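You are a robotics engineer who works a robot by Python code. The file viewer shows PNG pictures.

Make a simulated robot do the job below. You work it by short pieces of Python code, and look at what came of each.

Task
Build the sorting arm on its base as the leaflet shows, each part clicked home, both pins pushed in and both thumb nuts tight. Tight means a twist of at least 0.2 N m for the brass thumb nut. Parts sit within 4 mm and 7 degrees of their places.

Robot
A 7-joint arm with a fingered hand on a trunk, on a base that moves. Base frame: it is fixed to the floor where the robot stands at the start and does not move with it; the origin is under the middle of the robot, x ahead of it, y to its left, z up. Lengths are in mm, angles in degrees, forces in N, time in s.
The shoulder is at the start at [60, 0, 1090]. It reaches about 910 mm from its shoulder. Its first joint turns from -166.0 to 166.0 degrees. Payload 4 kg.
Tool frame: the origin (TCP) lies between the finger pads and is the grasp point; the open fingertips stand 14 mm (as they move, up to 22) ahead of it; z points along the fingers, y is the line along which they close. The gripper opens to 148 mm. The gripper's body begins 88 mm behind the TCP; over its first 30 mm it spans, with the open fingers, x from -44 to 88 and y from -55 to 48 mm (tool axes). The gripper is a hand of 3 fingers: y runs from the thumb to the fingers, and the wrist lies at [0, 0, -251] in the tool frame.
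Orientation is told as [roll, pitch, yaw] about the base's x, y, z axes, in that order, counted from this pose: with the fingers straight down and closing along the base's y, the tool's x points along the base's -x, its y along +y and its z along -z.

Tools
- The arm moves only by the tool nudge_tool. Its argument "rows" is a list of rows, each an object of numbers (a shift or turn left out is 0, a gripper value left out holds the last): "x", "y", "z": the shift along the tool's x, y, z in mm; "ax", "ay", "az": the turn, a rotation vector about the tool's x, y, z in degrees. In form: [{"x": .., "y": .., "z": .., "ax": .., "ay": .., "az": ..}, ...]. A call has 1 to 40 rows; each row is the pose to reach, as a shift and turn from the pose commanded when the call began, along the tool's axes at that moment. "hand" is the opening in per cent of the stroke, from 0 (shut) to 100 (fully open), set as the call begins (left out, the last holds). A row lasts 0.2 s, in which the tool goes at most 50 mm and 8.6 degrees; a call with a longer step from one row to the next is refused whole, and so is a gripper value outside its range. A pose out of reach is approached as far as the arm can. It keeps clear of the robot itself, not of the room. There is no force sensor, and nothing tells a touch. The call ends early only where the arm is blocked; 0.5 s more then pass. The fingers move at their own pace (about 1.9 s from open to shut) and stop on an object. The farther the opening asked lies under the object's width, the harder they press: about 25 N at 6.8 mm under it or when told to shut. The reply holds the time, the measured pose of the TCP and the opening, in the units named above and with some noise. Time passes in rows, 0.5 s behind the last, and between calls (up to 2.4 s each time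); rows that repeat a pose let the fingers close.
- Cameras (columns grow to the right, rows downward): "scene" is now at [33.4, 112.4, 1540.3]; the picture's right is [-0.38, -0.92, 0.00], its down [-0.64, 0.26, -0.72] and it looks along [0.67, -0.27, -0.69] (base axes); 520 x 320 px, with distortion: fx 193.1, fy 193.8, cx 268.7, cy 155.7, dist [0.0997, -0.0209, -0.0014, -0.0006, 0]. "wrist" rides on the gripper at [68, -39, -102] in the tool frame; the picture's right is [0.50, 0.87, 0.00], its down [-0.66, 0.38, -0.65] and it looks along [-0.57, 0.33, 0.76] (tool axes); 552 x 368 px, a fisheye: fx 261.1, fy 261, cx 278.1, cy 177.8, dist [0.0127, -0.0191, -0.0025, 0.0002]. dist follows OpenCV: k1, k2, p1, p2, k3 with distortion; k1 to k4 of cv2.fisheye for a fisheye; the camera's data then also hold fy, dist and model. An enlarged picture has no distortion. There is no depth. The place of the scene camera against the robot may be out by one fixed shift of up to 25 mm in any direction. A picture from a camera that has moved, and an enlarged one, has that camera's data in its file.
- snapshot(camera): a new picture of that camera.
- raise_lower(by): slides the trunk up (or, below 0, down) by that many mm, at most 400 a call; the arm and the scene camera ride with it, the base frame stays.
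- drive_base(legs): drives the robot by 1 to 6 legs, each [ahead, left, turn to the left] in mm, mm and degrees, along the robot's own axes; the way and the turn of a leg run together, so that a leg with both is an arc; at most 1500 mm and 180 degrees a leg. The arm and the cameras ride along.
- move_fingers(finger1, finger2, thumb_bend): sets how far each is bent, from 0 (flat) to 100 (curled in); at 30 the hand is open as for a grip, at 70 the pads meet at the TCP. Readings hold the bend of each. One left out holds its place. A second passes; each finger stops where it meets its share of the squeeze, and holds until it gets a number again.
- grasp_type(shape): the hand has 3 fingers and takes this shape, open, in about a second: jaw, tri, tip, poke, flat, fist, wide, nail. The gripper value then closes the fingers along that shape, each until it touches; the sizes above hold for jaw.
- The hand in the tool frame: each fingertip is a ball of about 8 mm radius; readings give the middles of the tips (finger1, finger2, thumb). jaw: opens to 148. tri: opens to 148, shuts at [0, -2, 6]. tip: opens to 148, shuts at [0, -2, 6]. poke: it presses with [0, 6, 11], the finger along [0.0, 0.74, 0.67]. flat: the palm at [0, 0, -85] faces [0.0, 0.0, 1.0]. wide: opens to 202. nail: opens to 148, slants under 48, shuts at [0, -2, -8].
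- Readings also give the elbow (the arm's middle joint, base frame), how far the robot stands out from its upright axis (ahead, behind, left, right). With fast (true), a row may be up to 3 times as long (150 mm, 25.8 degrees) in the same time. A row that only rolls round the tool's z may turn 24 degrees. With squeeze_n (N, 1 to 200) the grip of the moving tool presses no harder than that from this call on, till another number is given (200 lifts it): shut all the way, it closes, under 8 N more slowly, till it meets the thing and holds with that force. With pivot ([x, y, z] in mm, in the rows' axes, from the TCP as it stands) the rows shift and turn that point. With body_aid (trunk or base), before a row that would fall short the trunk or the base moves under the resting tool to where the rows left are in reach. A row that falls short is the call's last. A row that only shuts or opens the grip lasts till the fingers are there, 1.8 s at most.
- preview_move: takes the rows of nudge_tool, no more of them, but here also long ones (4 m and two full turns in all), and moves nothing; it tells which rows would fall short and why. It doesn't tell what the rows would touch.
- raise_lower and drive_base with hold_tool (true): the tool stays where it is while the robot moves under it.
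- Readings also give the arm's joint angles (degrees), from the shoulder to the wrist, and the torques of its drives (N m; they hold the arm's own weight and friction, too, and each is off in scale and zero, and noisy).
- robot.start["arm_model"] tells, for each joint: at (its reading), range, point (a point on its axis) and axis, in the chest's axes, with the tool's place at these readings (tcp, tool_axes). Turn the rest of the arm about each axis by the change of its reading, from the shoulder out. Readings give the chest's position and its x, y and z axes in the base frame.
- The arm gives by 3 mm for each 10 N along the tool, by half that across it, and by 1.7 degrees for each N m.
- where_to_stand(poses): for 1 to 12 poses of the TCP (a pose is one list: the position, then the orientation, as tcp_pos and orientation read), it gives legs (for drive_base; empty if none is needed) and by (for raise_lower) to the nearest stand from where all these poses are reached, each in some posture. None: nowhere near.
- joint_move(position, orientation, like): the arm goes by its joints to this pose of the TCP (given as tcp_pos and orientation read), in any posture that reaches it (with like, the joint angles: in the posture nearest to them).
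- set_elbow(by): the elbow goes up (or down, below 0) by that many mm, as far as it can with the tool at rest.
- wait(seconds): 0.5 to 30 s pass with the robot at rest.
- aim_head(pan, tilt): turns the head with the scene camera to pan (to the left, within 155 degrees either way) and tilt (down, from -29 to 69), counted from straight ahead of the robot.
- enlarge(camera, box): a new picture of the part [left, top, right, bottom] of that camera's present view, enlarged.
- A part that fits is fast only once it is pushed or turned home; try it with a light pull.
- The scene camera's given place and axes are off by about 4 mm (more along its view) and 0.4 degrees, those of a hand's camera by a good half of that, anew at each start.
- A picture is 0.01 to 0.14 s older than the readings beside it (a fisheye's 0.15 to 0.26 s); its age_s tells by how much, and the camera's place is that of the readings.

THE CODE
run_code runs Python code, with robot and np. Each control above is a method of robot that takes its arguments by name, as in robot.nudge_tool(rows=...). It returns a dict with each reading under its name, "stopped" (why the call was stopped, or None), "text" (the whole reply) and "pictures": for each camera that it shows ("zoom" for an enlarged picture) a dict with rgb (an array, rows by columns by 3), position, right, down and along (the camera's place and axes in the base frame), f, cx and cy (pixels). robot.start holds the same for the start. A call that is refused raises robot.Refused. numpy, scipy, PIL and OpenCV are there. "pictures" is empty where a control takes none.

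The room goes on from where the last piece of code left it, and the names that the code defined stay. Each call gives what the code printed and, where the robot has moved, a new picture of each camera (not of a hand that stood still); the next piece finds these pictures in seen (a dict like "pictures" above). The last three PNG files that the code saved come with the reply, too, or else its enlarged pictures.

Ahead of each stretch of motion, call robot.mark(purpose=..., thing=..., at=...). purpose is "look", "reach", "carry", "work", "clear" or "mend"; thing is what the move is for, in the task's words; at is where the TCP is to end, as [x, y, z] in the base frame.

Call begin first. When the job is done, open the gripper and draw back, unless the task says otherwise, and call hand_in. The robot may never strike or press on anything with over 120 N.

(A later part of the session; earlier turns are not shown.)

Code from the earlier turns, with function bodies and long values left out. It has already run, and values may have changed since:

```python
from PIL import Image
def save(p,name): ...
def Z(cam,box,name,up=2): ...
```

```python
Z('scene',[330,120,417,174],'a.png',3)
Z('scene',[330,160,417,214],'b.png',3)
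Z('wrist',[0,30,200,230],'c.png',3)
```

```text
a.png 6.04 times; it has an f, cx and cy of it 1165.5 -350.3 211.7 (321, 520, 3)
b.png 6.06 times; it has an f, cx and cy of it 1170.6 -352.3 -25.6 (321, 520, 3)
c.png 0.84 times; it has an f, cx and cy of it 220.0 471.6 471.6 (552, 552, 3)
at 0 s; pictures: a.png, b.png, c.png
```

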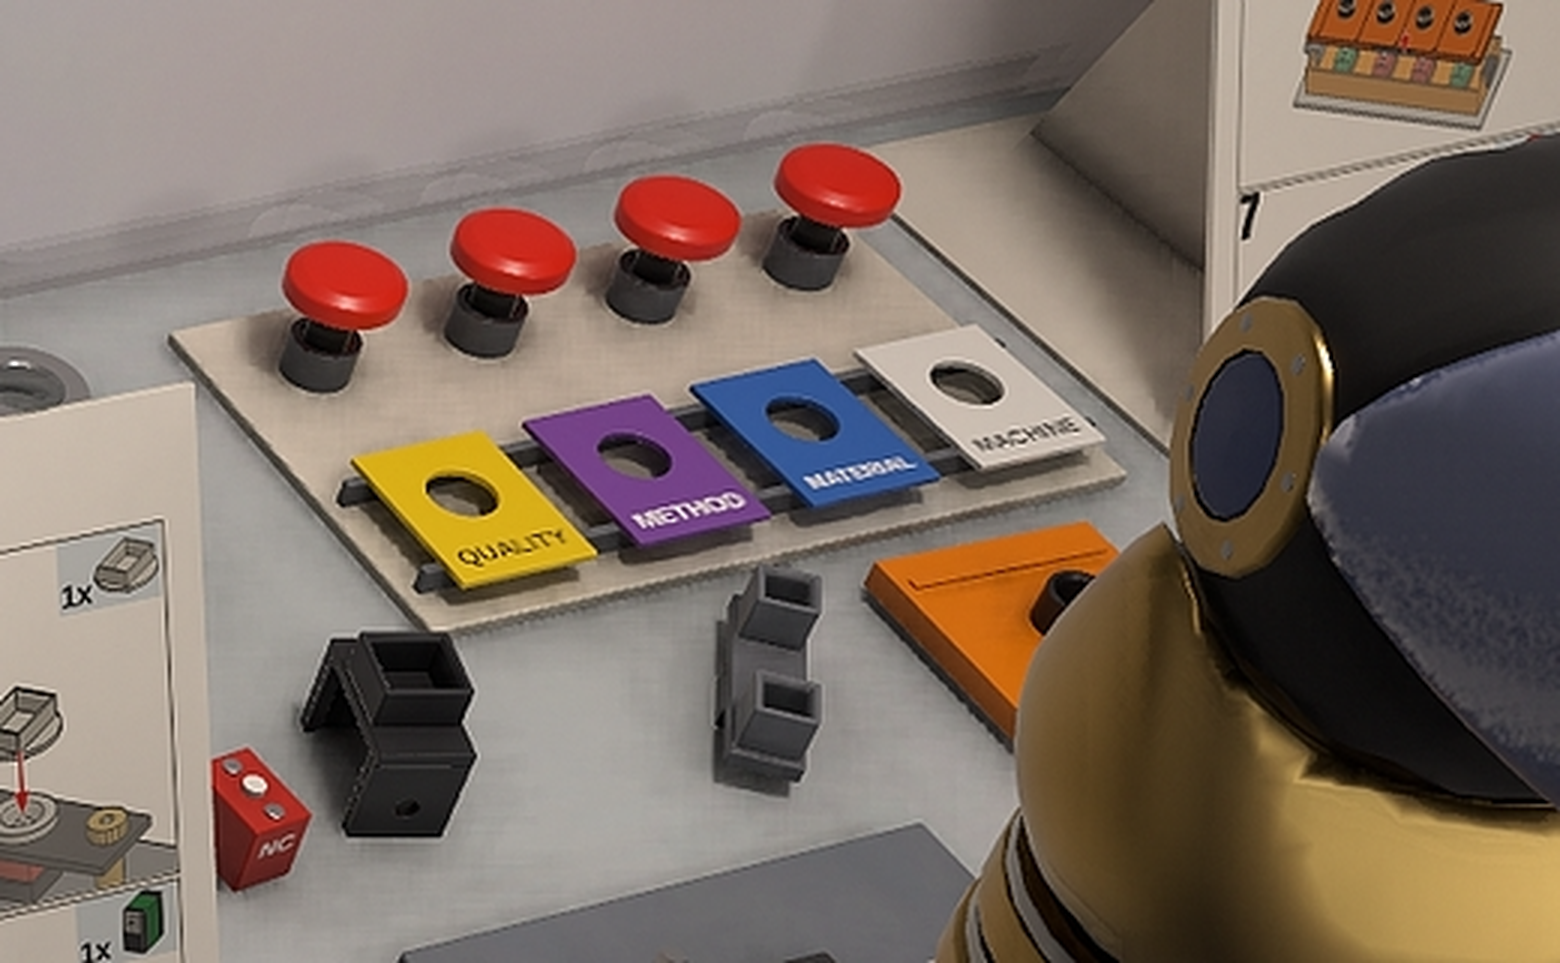

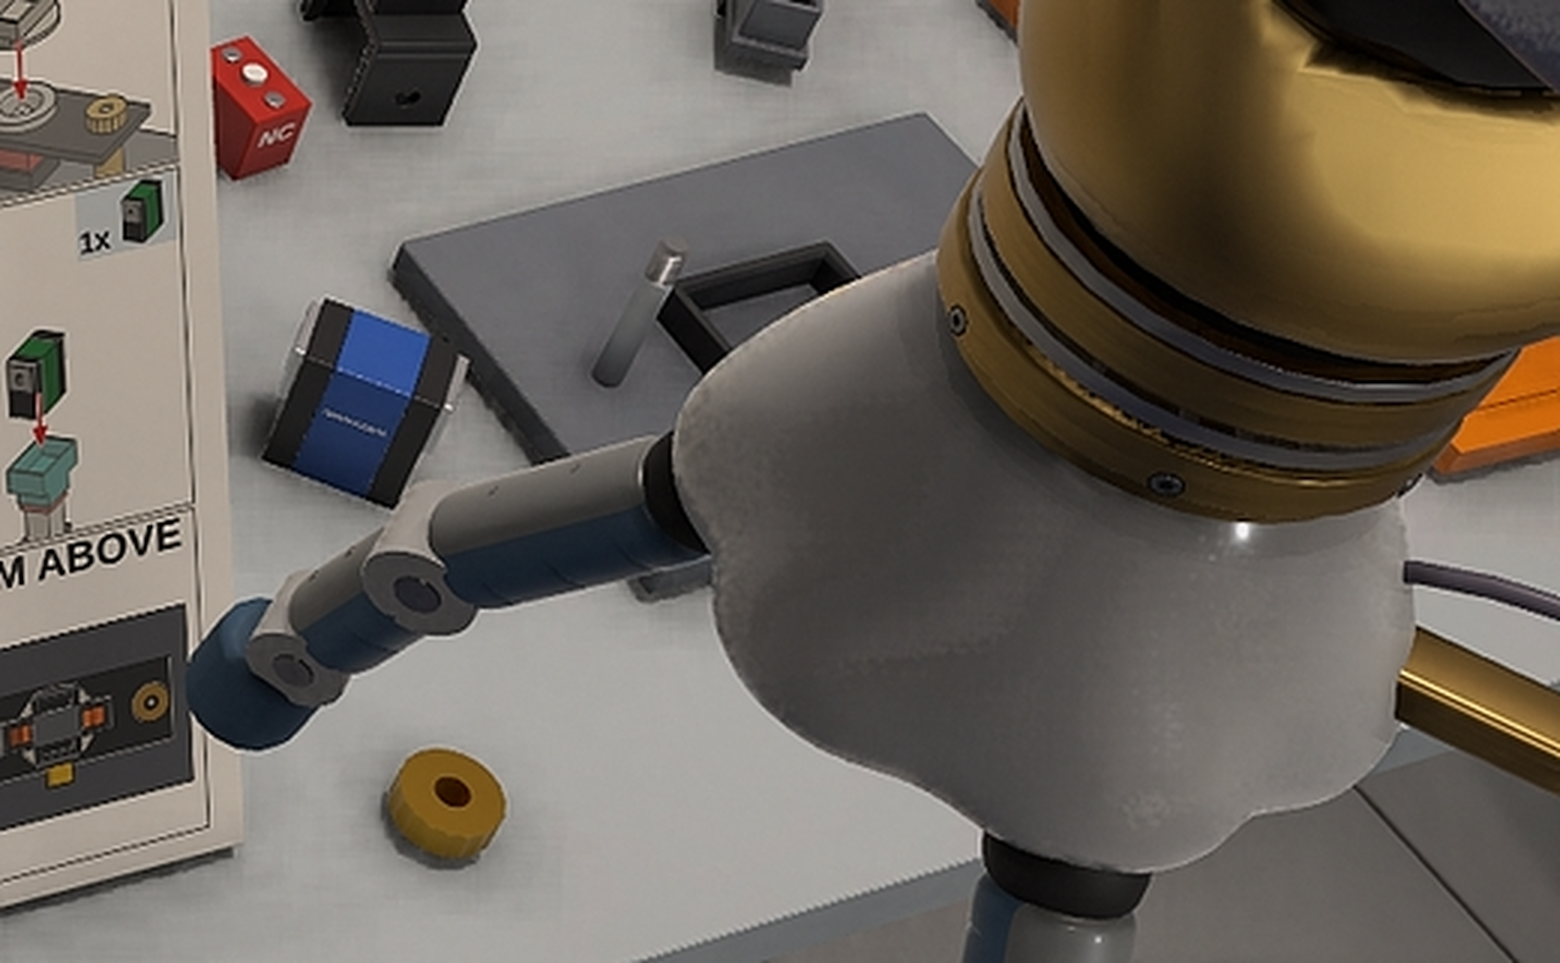

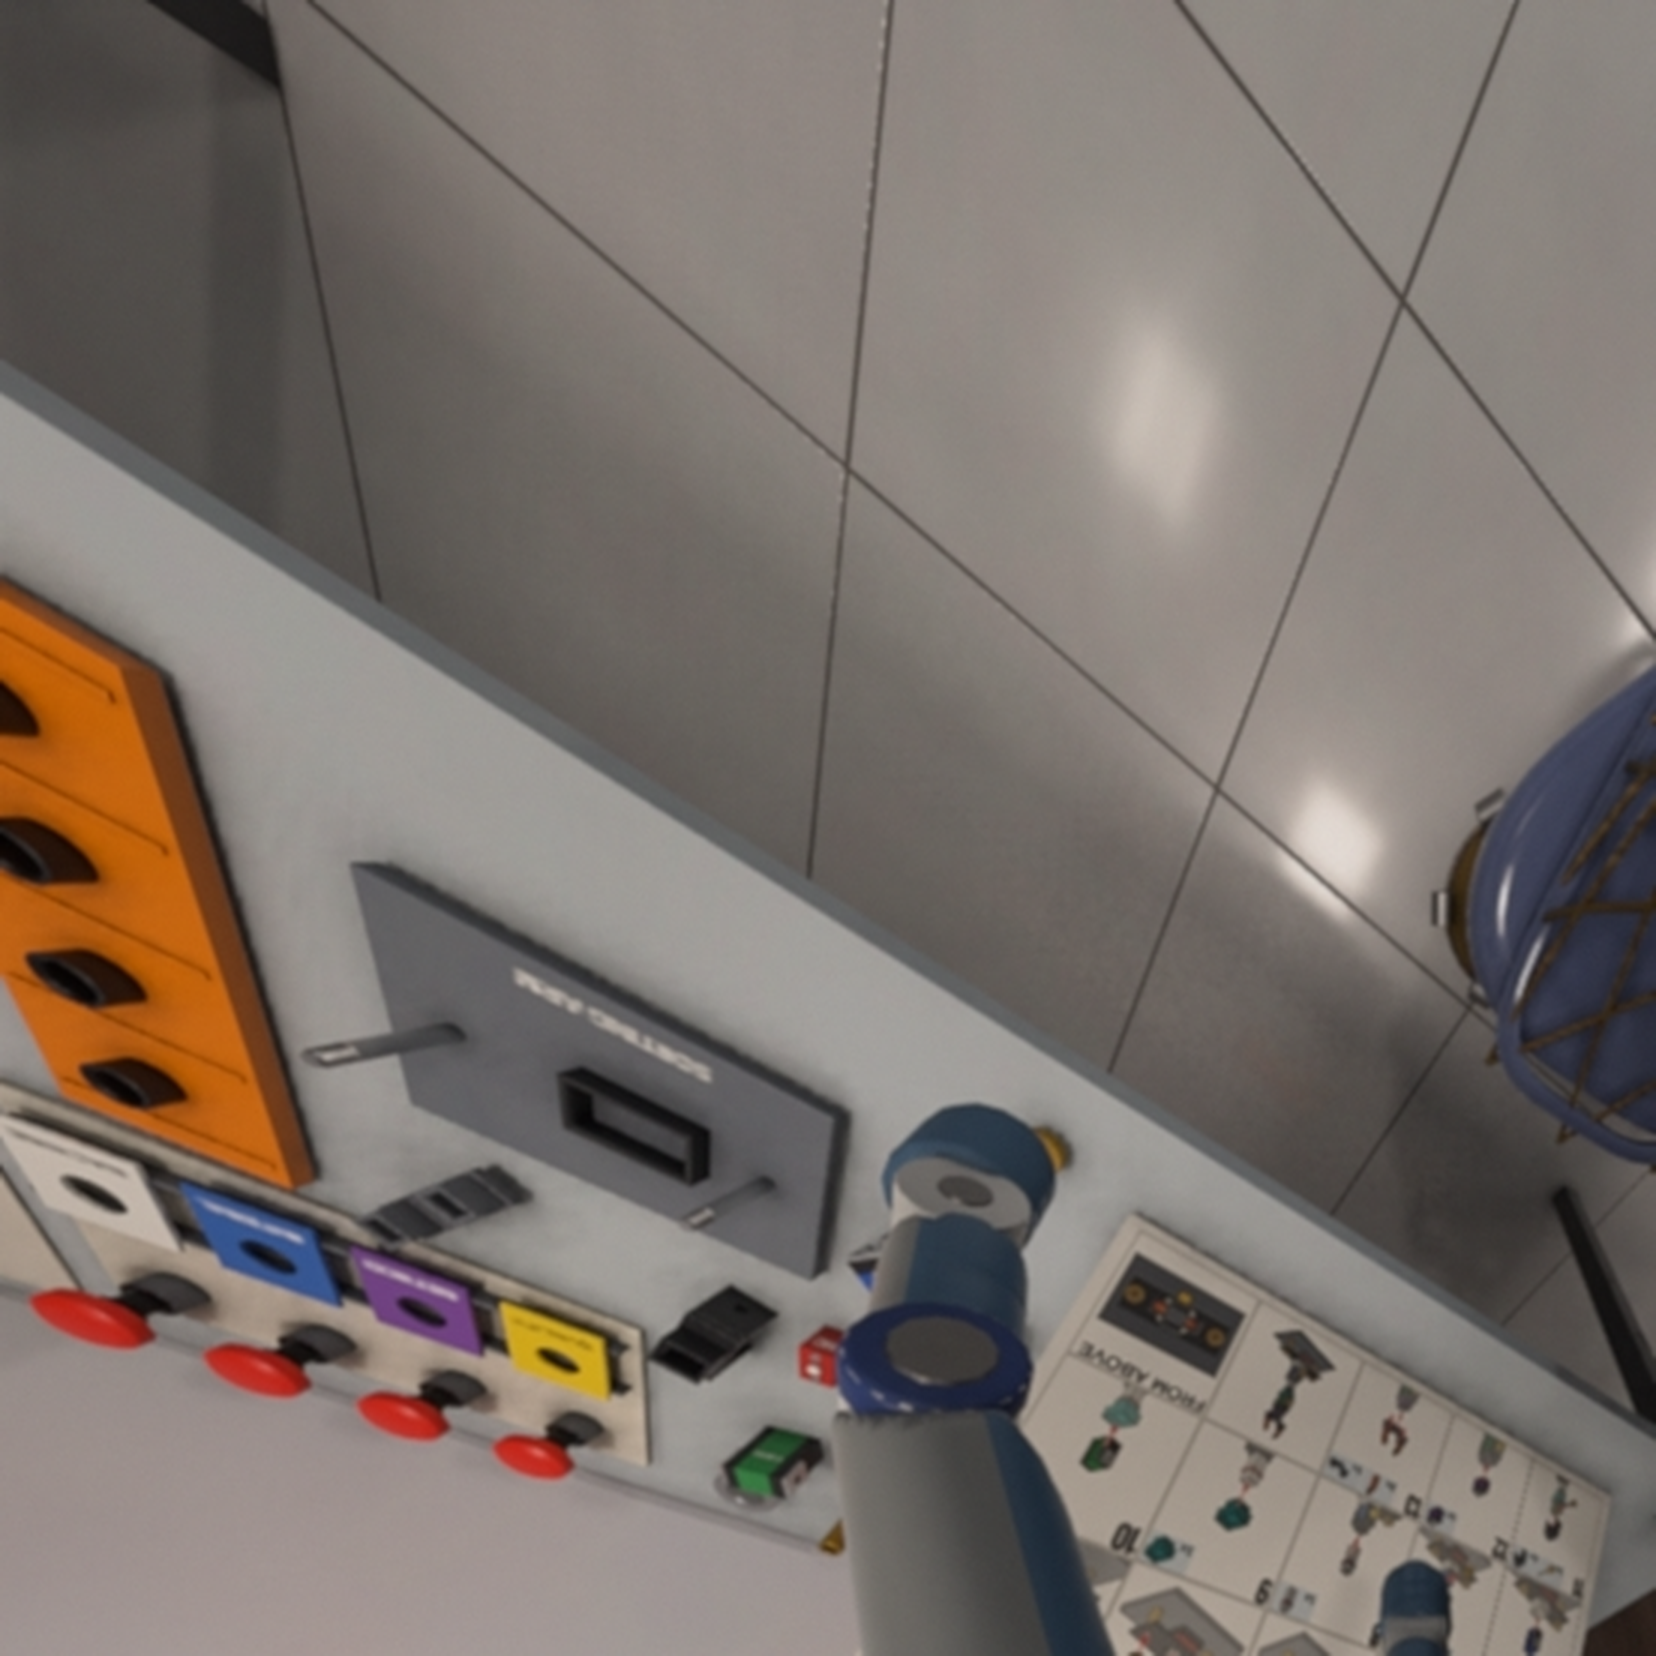

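```python
lib = r'''
import numpy as np, cv2, pickle
from PIL import Image, ImageDraw
from scipy.spatial.transform import Rotation as Rot
np.set_printoptions(precision=2,suppress=True,linewidth=160)
def A(x): return np.array(x,float)
def camR(p): 
    R=np.stack([A(p['right']),A(p['down']),A(p['along'])],1)
    U,s,Vt=np.linalg.svd(R); return U@Vt
def ray_cam(p,uv):
    u,v=uv
    if p.get('dist') is not None:
        K=A([[p['f'],0,p['cx']],[0,p.get('fy',p['f']),p['cy']],[0,0,1]])
        pts=A([[[u,v]]])
        if 'fish' in str(p.get('model')):
            q=cv2.fisheye.undistortPoints(pts,K,A(p['dist']))[0,0]
        else:
            q=cv2.undistortPointsIter(pts,K,A(p['dist']),None,None,(3,100,1e-9))[0,0]
        d=A([q[0],q[1],1])
    else:
        d=A([(u-p['cx'])/p['f'],(v-p['cy'])/p['f'],1])
    return d/np.linalg.norm(d)
def ray(p,uv):
    return A(p['position']), camR(p)@ray_cam(p,uv)
def onz(p,uv,z):
    o,d=ray(p,uv); return o+d*(z-o[2])/d[2]
def proj(p,X):
    X=np.atleast_2d(A(X)); c=(X-A(p['position']))@camR(p)
    if p.get('dist') is not None:
        K=A([[p['f'],0,p['cx']],[0,p.get('fy',p['f']),p['cy']],[0,0,1]])
        if 'fish' in str(p.get('model')):
            return cv2.fisheye.projectPoints(c[None],np.zeros(3),np.zeros(3),K,A(p['dist']))[0].reshape(-1,2)
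        return cv2.projectPoints(c,np.zeros(3),np.zeros(3),K,A(p['dist']))[0].reshape(-1,2)
    return np.stack([p['f']*c[:,0]/c[:,2]+p['cx'],p['f']*c[:,1]/c[:,2]+p['cy']],1)
def tri(rays):
    M=np.zeros((3,3));b=np.zeros(3)
    for o,d in rays:
        P=np.eye(3)-np.outer(d,d);M+=P;b+=P@o
    X=np.linalg.solve(M,b)
    return X,[float(np.linalg.norm(np.cross(X-o,d))) for o,d in rays]
'''
open('lib0.py','w').write(lib); exec(lib)
S0=robot.start['pictures']['scene'];W0=robot.start['pictures']['wrist']
print({k:v for k,v in S0.items() if k!='rgb'});print({k:v for k,v in W0.items() if k!='rgb'})
zs=robot.enlarge(camera='scene',box=[330,160,417,214])['pictures']['zoom']
zw=robot.enlarge(camera='wrist',box=[0,30,200,230])['pictures']['zoom']
print({k:v for k,v in zw.items() if k!='rgb'})
for n,a,b in [('leaf',(240,845),(1133,1213)),('corner',(402,242),(815,1275)),('post',(670,243),(688,1222)),('postfoot',(607,380),(768,1183))]:
    print(n,tri([ray(zs,A(a)/3),ray(zw,A(b)/3)]))
```

```text
{'position': array([  33.4,  112.4, 1540.3]), 'right': array([-0.38, -0.92,  0.  ]), 'down': array([-0.64,  0.26, -0.72]), 'along': array([ 0.67, -0.27, -0.69]), 'f': 193.1, 'cx': 268.7, 'cy': 155.7, 'fy': 193.8, 'dist': array([ 0.1 , -0.02, -0.  , -0.  ,  0.  ]), 'model': 'radial', 'age_s': 0.031}
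{'position': array([ 114.8, -304.3, 1125.1]), 'right': array([-0.5 ,  0.87,  0.  ]), 'down': array([0.66, 0.38, 0.65]), 'along': array([ 0.57,  0.33, -0.76]), 'f': 261.1, 'cx': 278.1, 'cy': 177.8, 'fy': 261.0, 'dist': array([ 0.01, -0.02, -0.  ,  0.  ]), 'model': 'fisheye', 'age_s': 0.243}
{'position': array([ 114.8, -304.3, 1125.1]), 'right': array([-0.5 ,  0.87,  0.  ]), 'down': array([0.66, 0.38, 0.65]), 'along': array([ 0.57,  0.33, -0.76]), 'f': 220.0, 'cx': 471.6, 'cy': 471.6, 'age_s': 0.243}
leaf (array([ 343.58, -367.15,  758.97]), [6.5990280130234495, 6.599028013023497])
corner (array([ 497.99, -541.6 ,  745.51]), [8.997135415709339, 8.997135415709087])
post (array([ 439.29, -565.48,  799.89]), [7.587336856496726, 7.5873368564968215])
postfoot (array([ 429.83, -555.18,  756.3 ]), [6.608868729530126, 6.6088687295301085])
at 0 s; pictures: 017_zoom.png, 018_zoom.png
```

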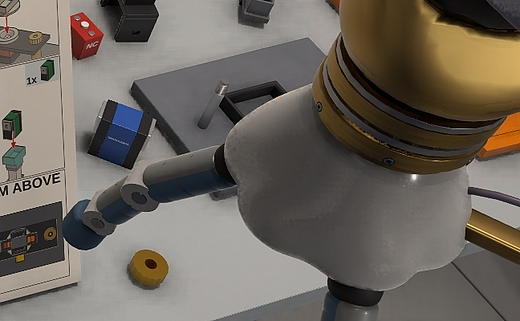

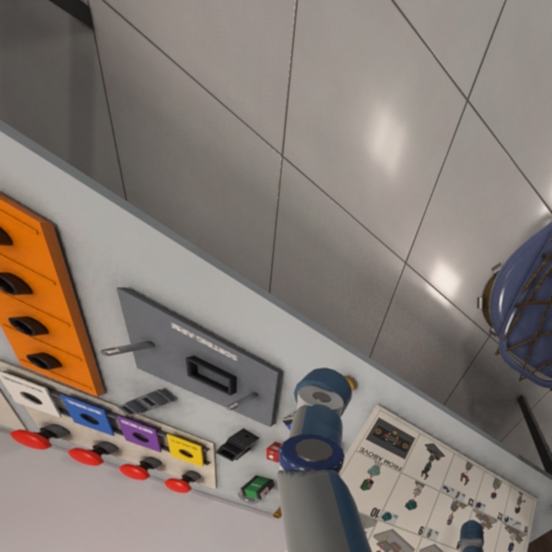

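```python
lib1=r'''
def ortho(ps,x0,x1,y0,y1,z,s=1.0,grid=50,name=None):
    # picture: up = +x, left = +y ; s px per mm
    H=int((x1-x0)*s);W=int((y1-y0)*s)
    xs=x1-(np.arange(H)+.5)/s; ys=y1-(np.arange(W)+.5)/s
    X=np.stack(np.meshgrid(xs,ys,indexing='ij'),-1).reshape(-1,2)
    X=np.c_[X,np.full(len(X),z)]
    out=np.zeros((H,W,3),np.uint8)
    for p in ps:
        uv=proj(p,X).reshape(H,W,2).astype(np.float32)
        front=(((X-A(p['position']))@camR(p))[:,2]>1).reshape(H,W)
        im=cv2.remap(p['rgb'],uv[...,0],uv[...,1],cv2.INTER_CUBIC)
        h,w=p['rgb'].shape[:2]
        m=front&(uv[...,0]>=0)&(uv[...,0]<=w-1)&(uv[...,1]>=0)&(uv[...,1]<=h-1)
        out[m]=im[m]
    im=Image.fromarray(out);d=ImageDraw.Draw(im,'RGBA')
    if grid:
        for x in np.arange(np.ceil(x0/grid)*grid,x1,grid):
            d.line([(0,(x1-x)*s),(W,(x1-x)*s)],fill=(255,255,0,70));d.text((2,(x1-x)*s),'%d'%x,fill=(255,255,0,255))
        for y in np.arange(np.ceil(y0/grid)*grid,y1,grid):
            d.line([((y1-y)*s,0),((y1-y)*s,H)],fill=(255,255,0,70));d.text(((y1-y)*s+2,2),'%d'%y,fill=(255,255,0,255))
    if name: im.save(name)
    return im
def zoom(cam,box):
    return robot.enlarge(camera=cam,box=[int(round(b)) for b in box])['pictures']['zoom']
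'''
open('lib1.py','w').write(lib1); exec(lib1)
ps=[S0]
for x in range(200,480,80):
    for y in range(80,260,48):
        ps.append(zoom('scene',[x,y,min(x+87,520),y+54]))
S0tiles=ps
ortho(ps,200,1000,-1300,300,742,1.0,100,'a.png')
```

```text
at 0 s; pictures: a.png
```

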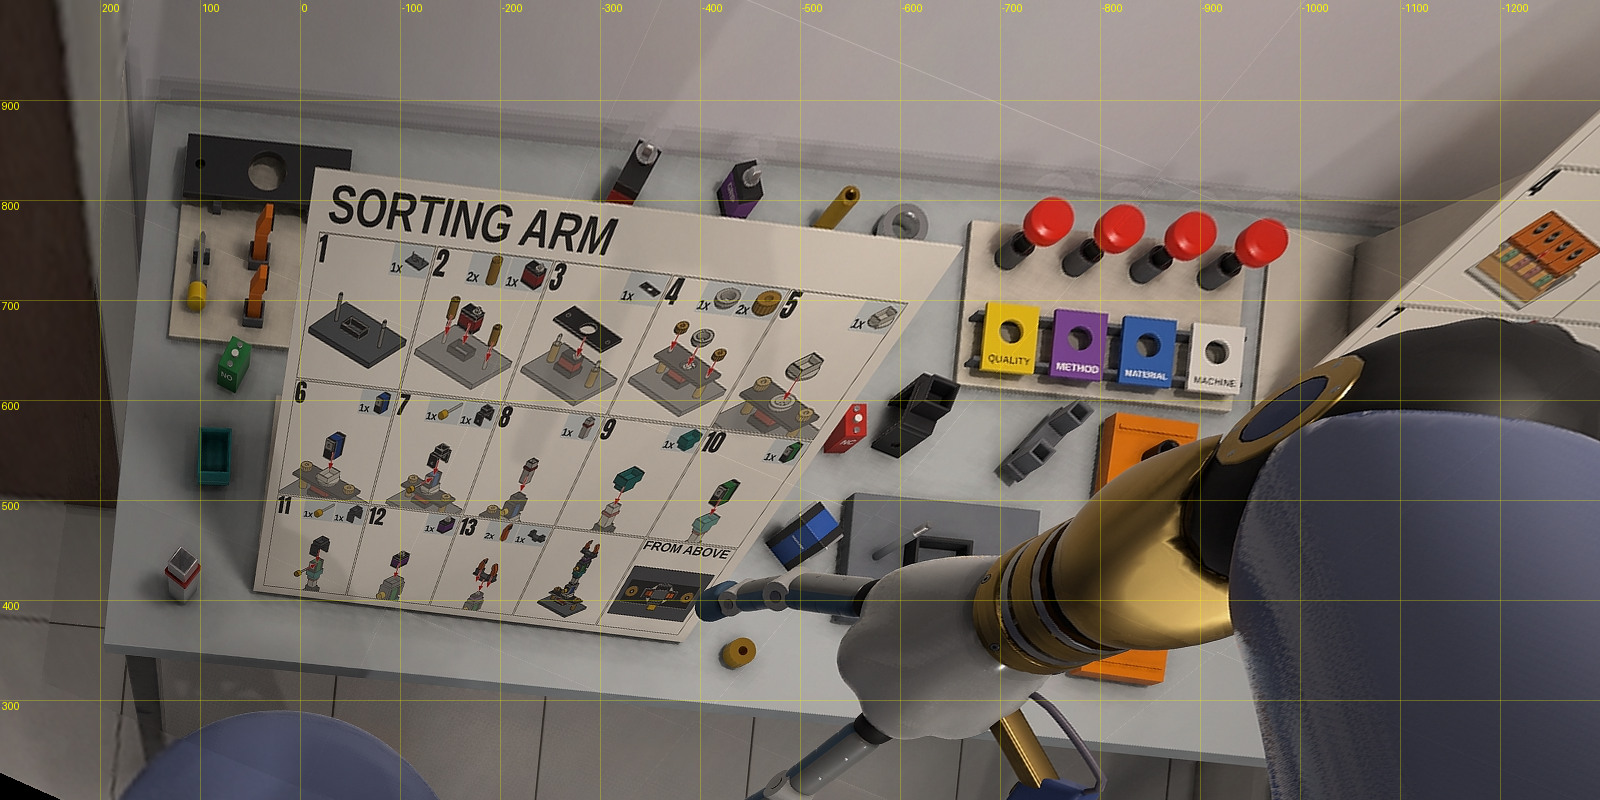

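```python
r=robot.snapshot(camera='wrist');W0=r['pictures']['wrist']
Image.fromarray(W0['rgb']).resize((1104,736),Image.LANCZOS).save('a.png')
for pose in [[800,-320,770,0,0,0],[830,40,770,0,0,0],[430,-630,800,0,0,0],[430,-630,1060,0,0,0]]:
    print(pose,robot.where_to_stand(poses=[pose]))
print(robot.where_to_stand(poses=[[800,-320,770,0,0,0],[430,-630,800,0,0,0],[770,-520,770,0,0,0]]))
```

```text
[800, -320, 770, 0, 0, 0] {'stopped': None, 'text': 'legs: [[300.0, -150.0, 0.0]]\nby: -300.0', 'legs': [[300.0, -150.0, 0.0]], 'by': -300.0, 'pictures': {}}
[830, 40, 770, 0, 0, 0] {'stopped': None, 'text': 'legs: [[525.0, 450.0, 0.0]]\nby: 0.0', 'legs': [[525.0, 450.0, 0.0]], 'by': 0.0, 'pictures': {}}
[430, -630, 800, 0, 0, 0] {'stopped': None, 'text': 'legs: [[150.0, -150.0, 0.0]]\nby: 0.0', 'legs': [[150.0, -150.0, 0.0]], 'by': 0.0, 'pictures': {}}
[430, -630, 1060, 0, 0, 0] {'stopped': None, 'text': 'legs: [[150.0, -225.0, 0.0]]\nby: 0.0', 'legs': [[150.0, -225.0, 0.0]], 'by': 0.0, 'pictures': {}}
{'stopped': None, 'text': 'legs: [[300.0, -300.0, 0.0]]\nby: -300.0', 'legs': [[300.0, -300.0, 0.0]], 'by': -300.0, 'pictures': {}}
at 0 s; pictures: scene, wrist, a.png
```

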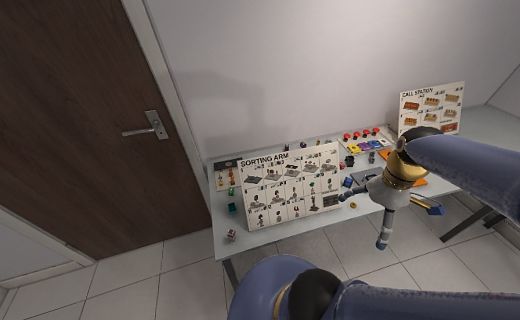

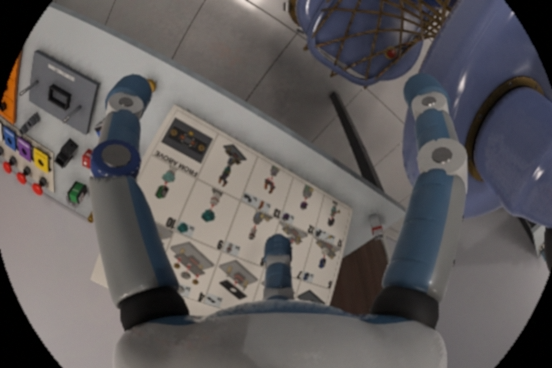

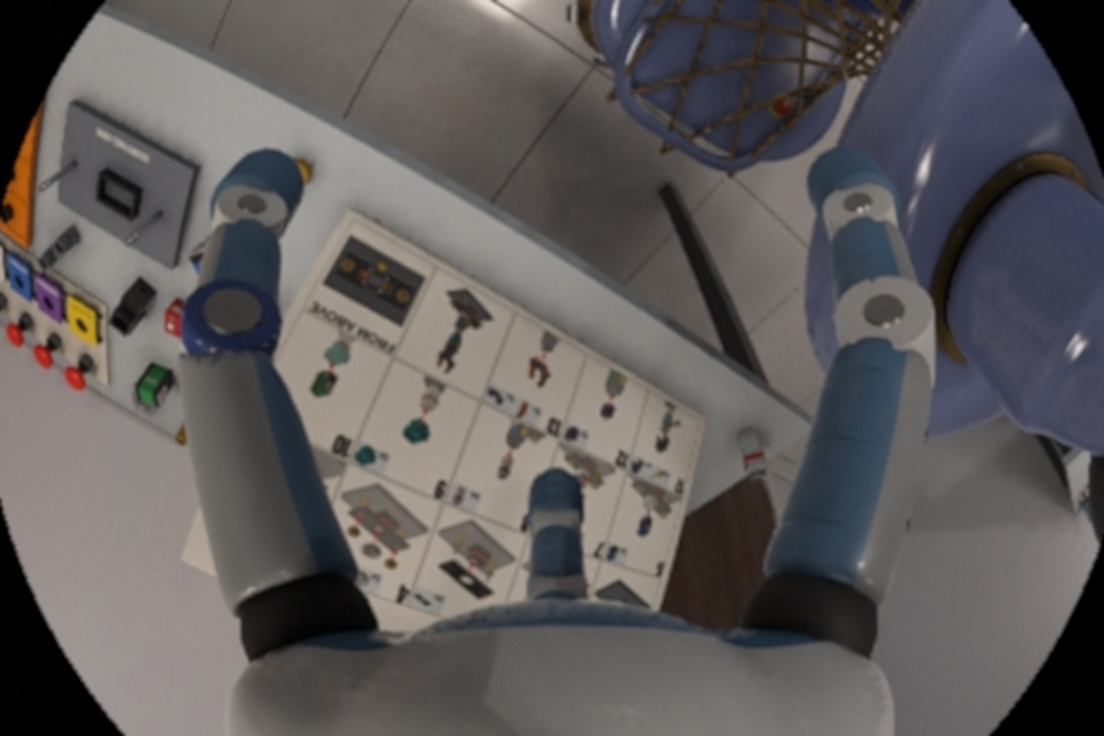

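```python
lib2=r'''
AM=robot.start['arm_model']
R0=np.diag([-1.,1,-1])
def o2R(o): return Rot.from_euler('xyz',o,degrees=True).as_matrix()@R0
def R2o(R): return Rot.from_matrix(R@R0.T).as_euler('xyz',degrees=True)
def fk(q,full=False):
    R=np.eye(3);t=np.zeros(3);pts=[];axs=[]
    for i in range(7):
        a=A(AM['axis'][i]);a/=np.linalg.norm(a);p=A(AM['point'][i])
        pts.append(R@p+t);axs.append(R@a)
        Ri=Rot.from_rotvec(a*np.radians(q[i]-AM['at'][i])).as_matrix()
        t=R@(p-Ri@p)+t;R=R@Ri
    T=R@A(AM['tcp'])+t;RT=R@A(AM['tool_axes']).T
    return (T,RT,A(pts),A(axs)) if full else (T,RT)
'''
open('lib2.py','w').write(lib2); exec(lib2)
T,RT,P,X=fk([0]*7,True);print(T,RT);print(P);print(X)
rng=A(AM['range'])
for q4 in [2,10,20,30,40,50]:
    T,RT,P,X=fk([0,0,0,q4,0,0,0],True);print(q4,np.linalg.norm(P[5]-P[1]))
for uv in [(404,135),(408,100),(412,170),(422,70),(440,30),(420,195)]:
    o,d=ray(W0,uv);print(uv,d,o+d*(0-o[1])/d[1])
for uv in [(285,255),(260,262),(240,285),(310,262)]:
    print(uv,[onz(S0,uv,z) for z in (930,850,750)])
for uv in [(365,85),(340,76),(315,60),(400,75)]:
    print(uv,[onz(W0,uv,z) for z in (100,200,300)])
```

```text
[ 59.87  -0.02 910.92] [[ 0. -1. -0.]
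 [ 1.  0. -0.]
 [ 0. -0.  1.]]
[[  60.1     0.   -161.7 ]
 [  60.1     0.01    0.2 ]
 [  60.08   -0.01  101.24]
 [  96.52   -0.05  336.78]
 [  59.99   -0.04  440.29]
 [  59.93   -0.07  660.22]
 [  59.91   -0.07  730.22]]
[[-0.  0. -1.]
 [ 0.  1. -0.]
 [ 0. -0.  1.]
 [ 0.  1.  0.]
 [-0. -0.  1.]
 [-0.  1.  0.]
 [-0. -0.  1.]]
2 661.1940211400807
10 663.873676823234
20 662.6767026354737
30 656.438322603678
40 645.2060713908281
50 629.0655411843707
(404, 135) [ 0.16  0.63 -0.76] [192.77   0.   754.43]
(408, 100) [ 0.05  0.57 -0.82] [143.45   0.   692.57]
(412, 170) [ 0.23  0.7  -0.68] [214.37   0.   830.23]
(422, 70) [-0.07  0.55 -0.83] [ 77.72   0.   663.61]
(440, 30) [-0.23  0.5  -0.83] [-22.53   0.   623.45]
(420, 195) [ 0.27  0.75 -0.6 ] [222.54   0.   879.83]
(285, 255) [array([214.96, -14.06, 930.  ]), array([238.76, -30.63, 850.  ]), array([268.51, -51.35, 750.  ])]
(260, 262) [array([225.77,  60.01, 930.  ]), array([250.99,  53.14, 850.  ]), array([282.51,  44.56, 750.  ])]
(240, 285) [array([196.1 , 127.01, 930.  ]), array([217.43, 128.92, 850.  ]), array([244.09, 131.31, 750.  ])]
(310, 262) [array([172.26, -72.16, 930.  ]), array([190.47, -96.36, 850.  ]), array([ 213.22, -126.6 ,  750.  ])]
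(365, 85) [array([248.83, 198.72, 100.  ]), array([235.76, 149.65, 200.  ]), array([222.68, 100.58, 300.  ])]
(340, 76) [array([277.65,  83.93, 100.  ]), array([261.76,  46.06, 200.  ]), array([245.88,   8.18, 300.  ])]
(315, 60) [array([276.73, -41.15, 100.  ]), array([260.94, -66.82, 200.  ]), array([245.14, -92.49, 300.  ])]
(400, 75) [array([117.76, 300.6 , 100.  ]), array([117.47, 241.59, 200.  ]), array([117.18, 182.59, 300.  ])]
at 0 s; pictures: none, as the robot has not moved
```

```python
st=robot.start
R=o2R(st['orientation']);T=A(st['tcp_pos'])
tips=T+A(st['fingertips'])@R.T
p=zoom('scene',[325,170,455,260])
im=Image.fromarray(p['rgb']).resize((1560,963),Image.LANCZOS);d=ImageDraw.Draw(im)
for X in list(tips)+[T+R@A([68,-39,-102]),T+R@A([0,0,-251]),T+R@A([0,0,-136])]:
    u,v=(proj(p,X)[0]+.5)*3; print(X,u,v); d.ellipse([u-4,v-4,u+4,v+4],fill='red')
    rr=8*p['f']*3/np.linalg.norm(X-p['position']);d.ellipse([u-rr,v-rr,u+rr,v+rr],outline='red')
im.save('a.png')
im=Image.fromarray(W0['rgb']).resize((1104,736),Image.LANCZOS);d=ImageDraw.Draw(im)
for X in list(tips)+[T]:
    u,v=(proj(W0,X)[0]+.5)*2; d.ellipse([u-3,v-3,u+3,v+3],fill='red')
    rr=8*W0['f']*2/np.linalg.norm(X-W0['position']);d.ellipse([u-rr,v-rr,u+rr,v+rr],outline='red')
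im.save('b.png')
```

```text
[ 112.68 -226.38 1015.98] 700.1088217668444 845.6170729504984
[ 254.88 -227.32 1016.62] 326.9288522179722 366.010350451539
[ 183.77 -349.8  1016.9 ] 852.6908928930638 425.381256742761
[ 115.35 -306.48 1124.38] 1172.70417330496 487.5672745434491
[ 183.16 -267.6  1273.5 ] 1127.7285600113914 -169.92084683140388
[ 183.36 -267.6  1158.5 ] 852.9738237549011 209.59061915969434
at 0 s; pictures: a.png, b.png
```

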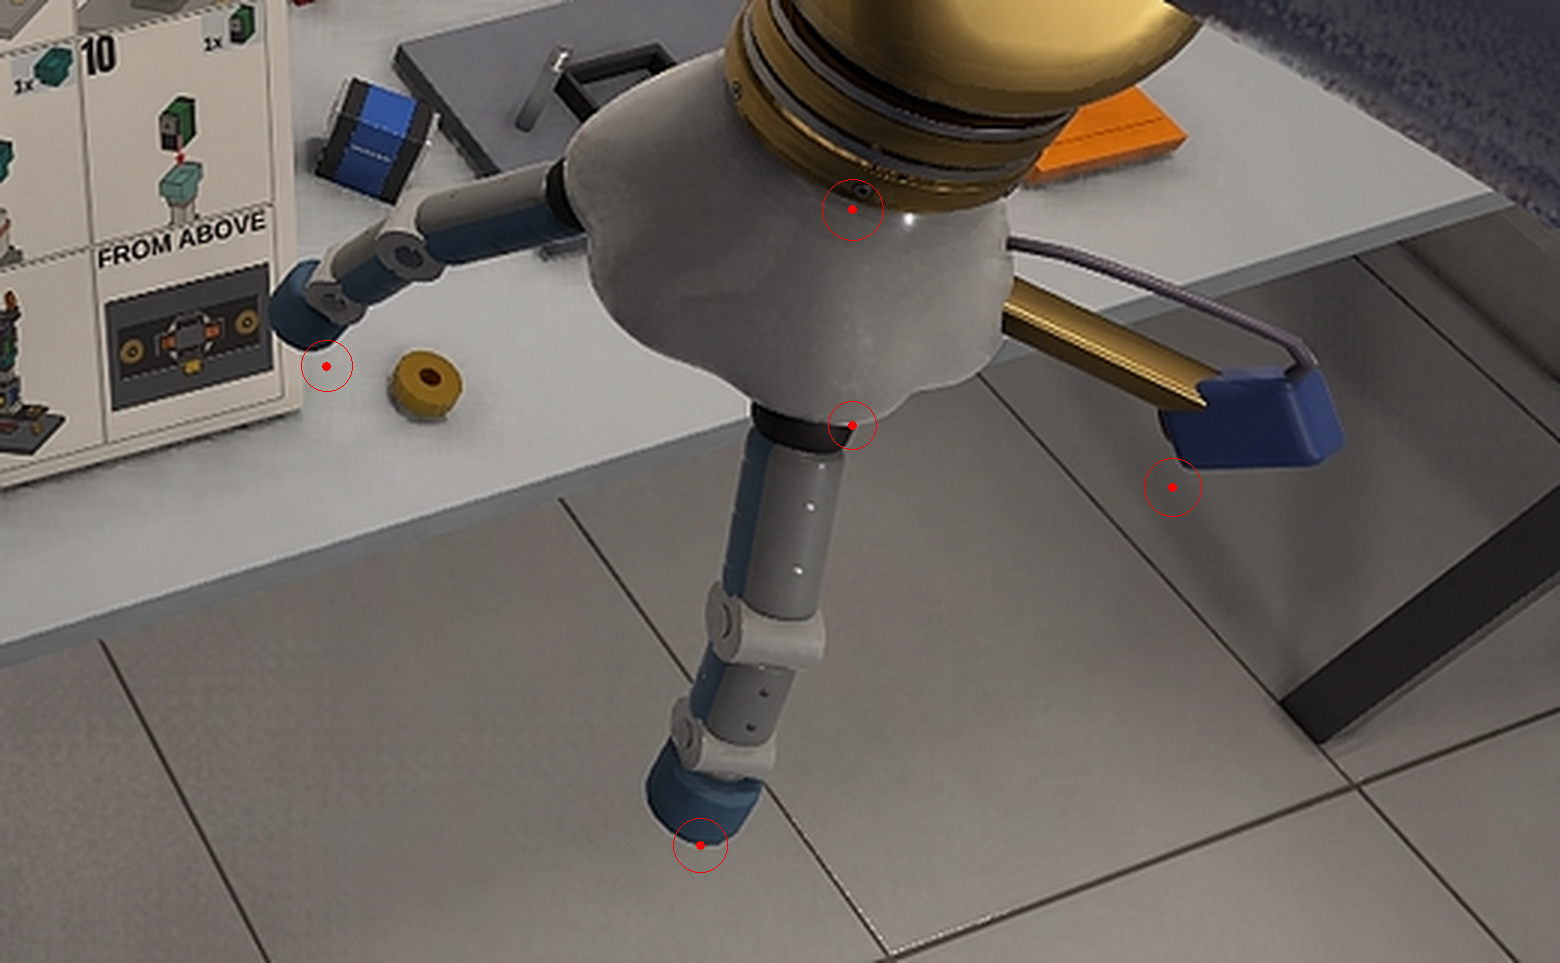

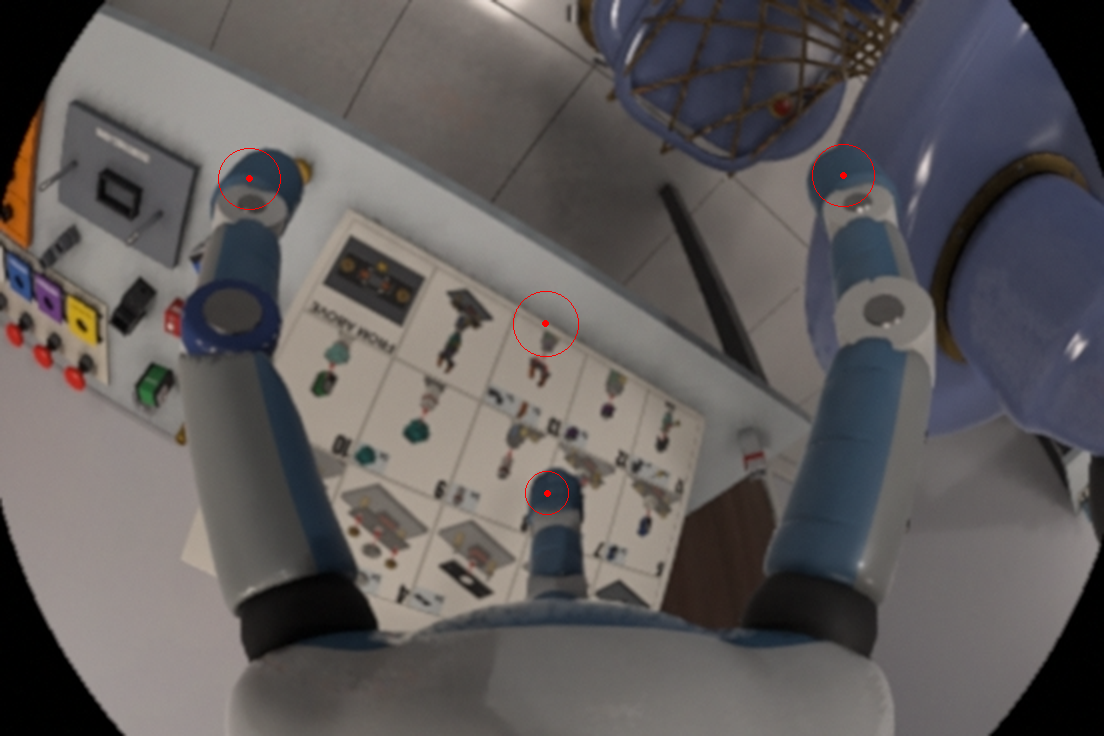

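```python
def show(p,name,up=2,ticks=True):
    im=Image.fromarray(p['rgb']); im=im.resize((int(im.width*up),int(im.height*up)),Image.LANCZOS); im.save(name); return im
w1=zoom('wrist',[130,80,250,200]);w2=zoom('wrist',[290,170,410,290]);w3=zoom('wrist',[20,40,120,140])
for w,n in zip((w1,w2,w3),'abc'):
    show(w,n+'.png',1.5);print(w['f'],w['cx'],w['cy'],w['rgb'].shape,w['along'])
```

```text
977.1 657.6 446.3 (552, 552, 3) [ 0.57  0.33 -0.76]
1006.8 -46.0 38.0 (552, 552, 3) [ 0.57  0.33 -0.76]
279.1 598.2 598.2 (552, 552, 3) [ 0.57  0.33 -0.76]
at 0 s; pictures: a.png, b.png, c.png
```

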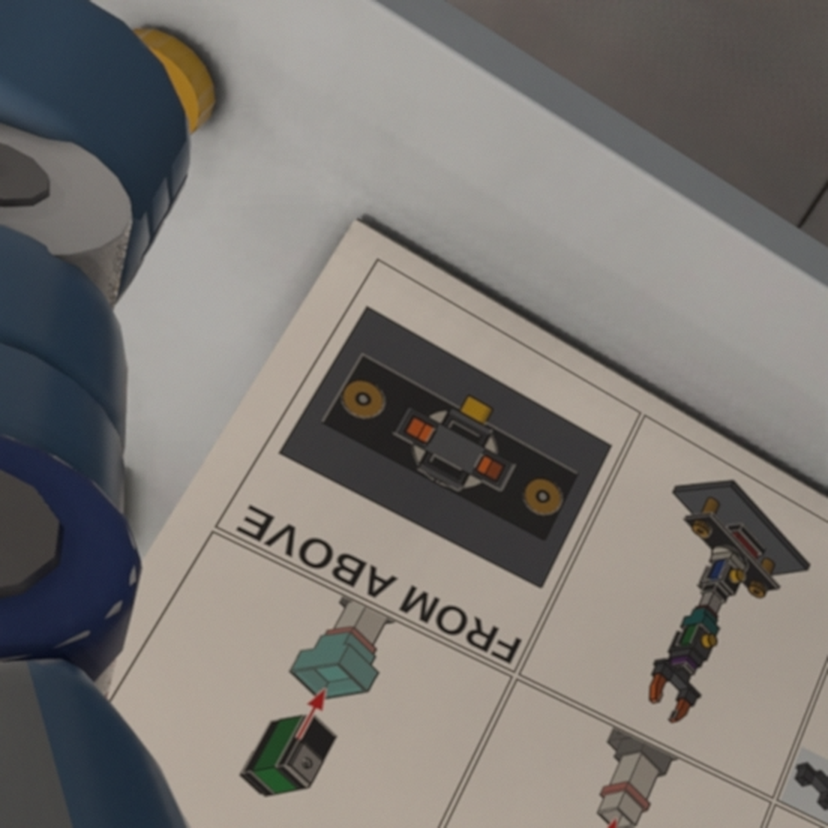

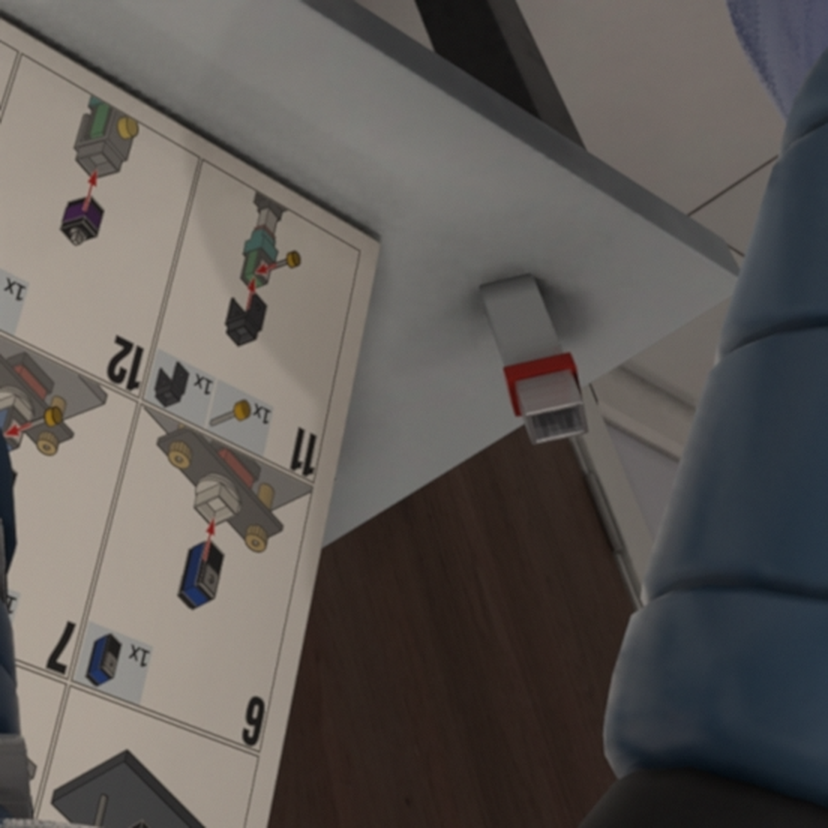

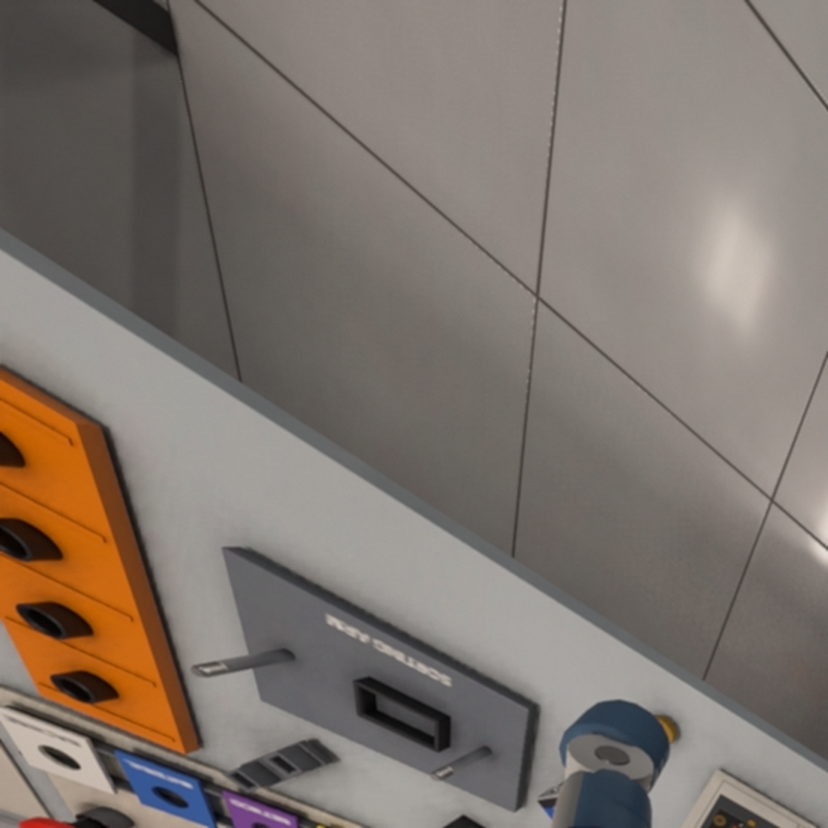

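```python
from scipy.optimize import least_squares
def mk(f,cx,cy,base): 
    q={k:base[k] for k in ('position','right','down','along')};q.update(f=f,cx=cx,cy=cy);return q
def px(u,v,up): return ((u+.5)/up-.5,(v+.5)/up-.5)
zb=mk(1169.5,409.4,-232.6,zs);zc=mk(1155.3,-3.2,211.8,zs)
pairs=[((w1,px(358,219,1.5)),(zs,px(240,845,3))),((w2,px(380,240,1.5)),(zb,px(878,657,3))),((w2,px(740,275,1.5)),(S0,(214.5,258.5))),
((w3,px(517,808,1.5)),(zs,px(402,242,3))),((w3,px(434,775,1.5)),(zs,px(670,243,3))),((W0,(91.3,279.3)),(zc,px(1222,387,3))),((w2,px(482,285,1.5)),(zb,px(645,748,3))),((w2,px(532,275,1.5)),(zb,px(609,827,3)))]
known=[(tips[0],px(703,803,3)),(tips[1],px(303,318,3)),(T+R@A([68,-39,-102]),px(1165,440,3))]
def res(x):
    out=[]
    for (a,ua),(b,ub) in pairs:
        o1,d1=ray(a,ua);o2,d2=ray(b,ub);n=np.cross(d1,d2);n/=np.linalg.norm(n);out.append((o2+x-o1)@n)
    for X,uv in known:
        o,d=ray(p,uv);out+=list(np.cross(X-o-x,d)*.7)
    return out+list(x*0.05)
s=least_squares(res,np.zeros(3));SH=s.x;print(SH,A(s.fun))
for (a,ua),(b,ub) in pairs:
    o2,d2=ray(b,ub);print(tri([ray(a,ua),(o2+SH,d2)]))
for zt in (735,745):
  print(zt,[onz(w,px(*uv,1.5),zt) for w,uv in [(w2,(740,275)),(w2,(300,0)),(w1,(377,0)),(w3,(0,253))]])
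```

```text
[ -3.96 -13.95 -31.29] [ 1.41  0.27 -5.17 -3.02  0.72 -2.05  1.22  1.31 -0.84  1.03 -0.82  1.53  1.4  -0.23  4.58  1.02 -0.05 -0.2  -0.7  -1.56]
(array([ 332.99, -364.24,  762.7 ]), [0.7055647083362165, 0.705564708336237])
(array([382.55,  36.72, 759.28]), [0.1355784789962154, 0.13557847899633954])
(array([341.39, 179.85, 747.23]), [2.5860757404038006, 2.586075740403852])
(array([ 470.76, -522.84,  764.02]), [1.511117363705569, 1.5111173637057347])
(array([ 411.46, -540.82,  821.45]), [0.3576998967264268, 0.3576998967264392])
(array([ 475.05, -380.64, 1013.28]), [1.0225645706708457, 1.022564570670971])
(array([384.66,  89.43, 755.62]), [0.6088148568586935, 0.6088148568584948])
(array([370.98, 101.13, 755.92]), [0.6555090320256701, 0.6555090320256823])
735 [array([345.69, 194.64, 735.  ]), array([323.72, -41.96, 735.  ]), array([ 290.12, -379.89,  735.  ]), array([ 254.18, -770.42,  735.  ])]
745 [array([339.77, 181.85, 745.  ]), array([318.36, -48.69, 745.  ]), array([ 285.62, -377.95,  745.  ]), array([ 250.61, -758.47,  745.  ])]
at 0 s; pictures: none, as the robot has not moved
```

```python
robot.mark(purpose='reach',thing='parts of the sorting arm (step 2)',at=[230,-725,1085])
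r=robot.raise_lower(by=62);print(r['text'])
r=robot.drive_base(legs=[[84,-436,-5.5]]);print(r['text'])
r=robot.aim_head(pan=-8,tilt=55);print(r['text'])
```

```text
clock: 1.3
tcp_pos: [183.7, -265.3, 1085.9]
orientation: [0.0, -0.1, -0.1]
grip_width: 147.6
shape: jaw
bend: [30.0, 30.0, 30.0]
fingertips: [[71.0, 41.1, 6.4], [-71.2, 40.4, 6.0], [-0.3, -82.2, 5.6]]
joint angles: [-23.3, -28.5, -72.1, 129.6, -30.6, 63.5, -121.8]
joint torques: [0.21, 3.72, 3.84, -5.32, 0.06, 0.04, 0.01]
elbow: [-61.5, -90.3, 1452.4]
trunk travel left (down, up): [-587.0, 3.0]
robot x, y, heading: [-0.6, 1.8, -0.1]
stands out: [266.0, 285.0, 311.0, 358.0]
chest position: [1.0, -0.2, 1152.6]
chest axes: [[1.0, 0.0, 0.0001], [0.0, 1.0, -0.0001], [-0.0001, 0.0001, 1.0]]
head pan, tilt: [-22.4, 43.9]
clock: 4.5
tcp_pos: [218.3, -731.2, 1087.7]
orientation: [0.0, 0.0, -5.5]
grip_width: 147.6
shape: jaw
bend: [30.0, 30.0, 30.0]
fingertips: [[71.0, 41.1, 6.4], [-71.2, 40.4, 6.0], [-0.3, -82.2, 5.6]]
joint angles: [-23.3, -28.6, -72.1, 129.6, -30.5, 63.5, -121.8]
joint torques: [0.04, 4.16, 3.96, -4.77, -0.08, -0.1, 0.06]
elbow: [-12.9, -532.6, 1455.7]
trunk travel left (down, up): [-587.0, 3.0]
robot x, y, heading: [62.8, -446.3, -5.1]
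stands out: [266.0, 318.0, 312.0, 358.0]
chest position: [61.9, -448.0, 1152.7]
chest axes: [[0.9954, -0.0958, 0.0002], [0.0958, 0.9954, -0.0003], [-0.0001, 0.0003, 1.0]]
head pan, tilt: [-22.4, 43.9]
clock: 5.6
tcp_pos: [218.3, -731.1, 1087.6]
orientation: [0.0, 0.0, -5.5]
grip_width: 147.6
shape: jaw
bend: [30.0, 30.0, 30.0]
fingertips: [[71.0, 41.1, 6.4], [-71.2, 40.4, 6.0], [-0.3, -82.2, 5.6]]
joint angles: [-23.2, -28.6, -72.1, 129.6, -30.5, 63.5, -121.8]
joint torques: [-0.12, 4.23, 3.7, -5.04, -0.01, -0.04, 0.02]
elbow: [-12.9, -532.6, 1455.7]
trunk travel left (down, up): [-587.0, 3.0]
robot x, y, heading: [62.8, -446.0, -5.1]
stands out: [266.0, 318.0, 326.0, 358.0]
chest position: [62.0, -448.0, 1152.7]
chest axes: [[0.9954, -0.0958, 0.0001], [0.0958, 0.9954, 0.0], [-0.0001, 0.0, 1.0]]
head pan, tilt: [-8.1, 55.0]
at 6 s; pictures: scene, wrist
```

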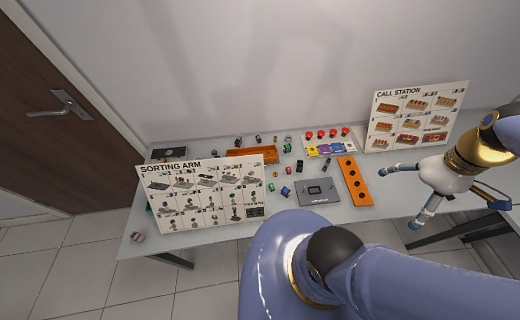

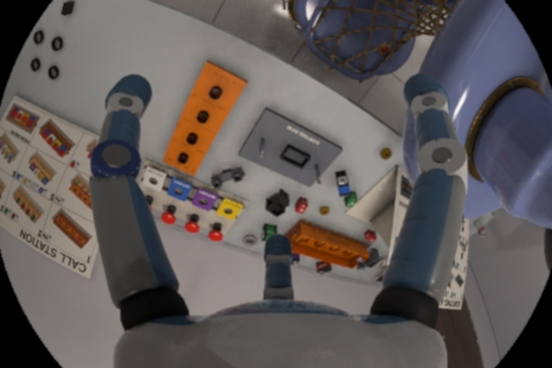

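```python
ST1=r
S1=seen['scene'];W1=seen['wrist']
for q in (S1,W1): print({k:v for k,v in q.items() if k!='rgb'})
s1a=zoom('scene',[200,122,287,176]);s1b=zoom('scene',[262,125,349,179]);s1c=zoom('scene',[262,160,349,214]);s1d=zoom('scene',[140,125,227,179])
show(s1a,'a.png',3);show(s1b,'b.png',3);show(s1c,'c.png',3)
```

```text
{'position': array([ 101.6, -312.3, 1584.5]), 'right': array([-0.23, -0.97,  0.  ]), 'down': array([-0.8 ,  0.19, -0.57]), 'along': array([ 0.56, -0.13, -0.82]), 'f': 193.1, 'cx': 268.7, 'cy': 155.7, 'fy': 193.8, 'dist': array([ 0.1 , -0.02, -0.  , -0.  ,  0.  ]), 'model': 'radial', 'age_s': 0.017}
{'position': array([ 148.1, -761.6, 1187.4]), 'right': array([-0.41,  0.91, -0.  ]), 'down': array([0.69, 0.31, 0.66]), 'along': array([ 0.6 ,  0.27, -0.76]), 'f': 261.1, 'cx': 278.1, 'cy': 177.8, 'fy': 261.0, 'dist': array([ 0.01, -0.02, -0.  ,  0.  ]), 'model': 'fisheye', 'age_s': 0.229}
at 6 s; pictures: a.png, b.png, c.png
```

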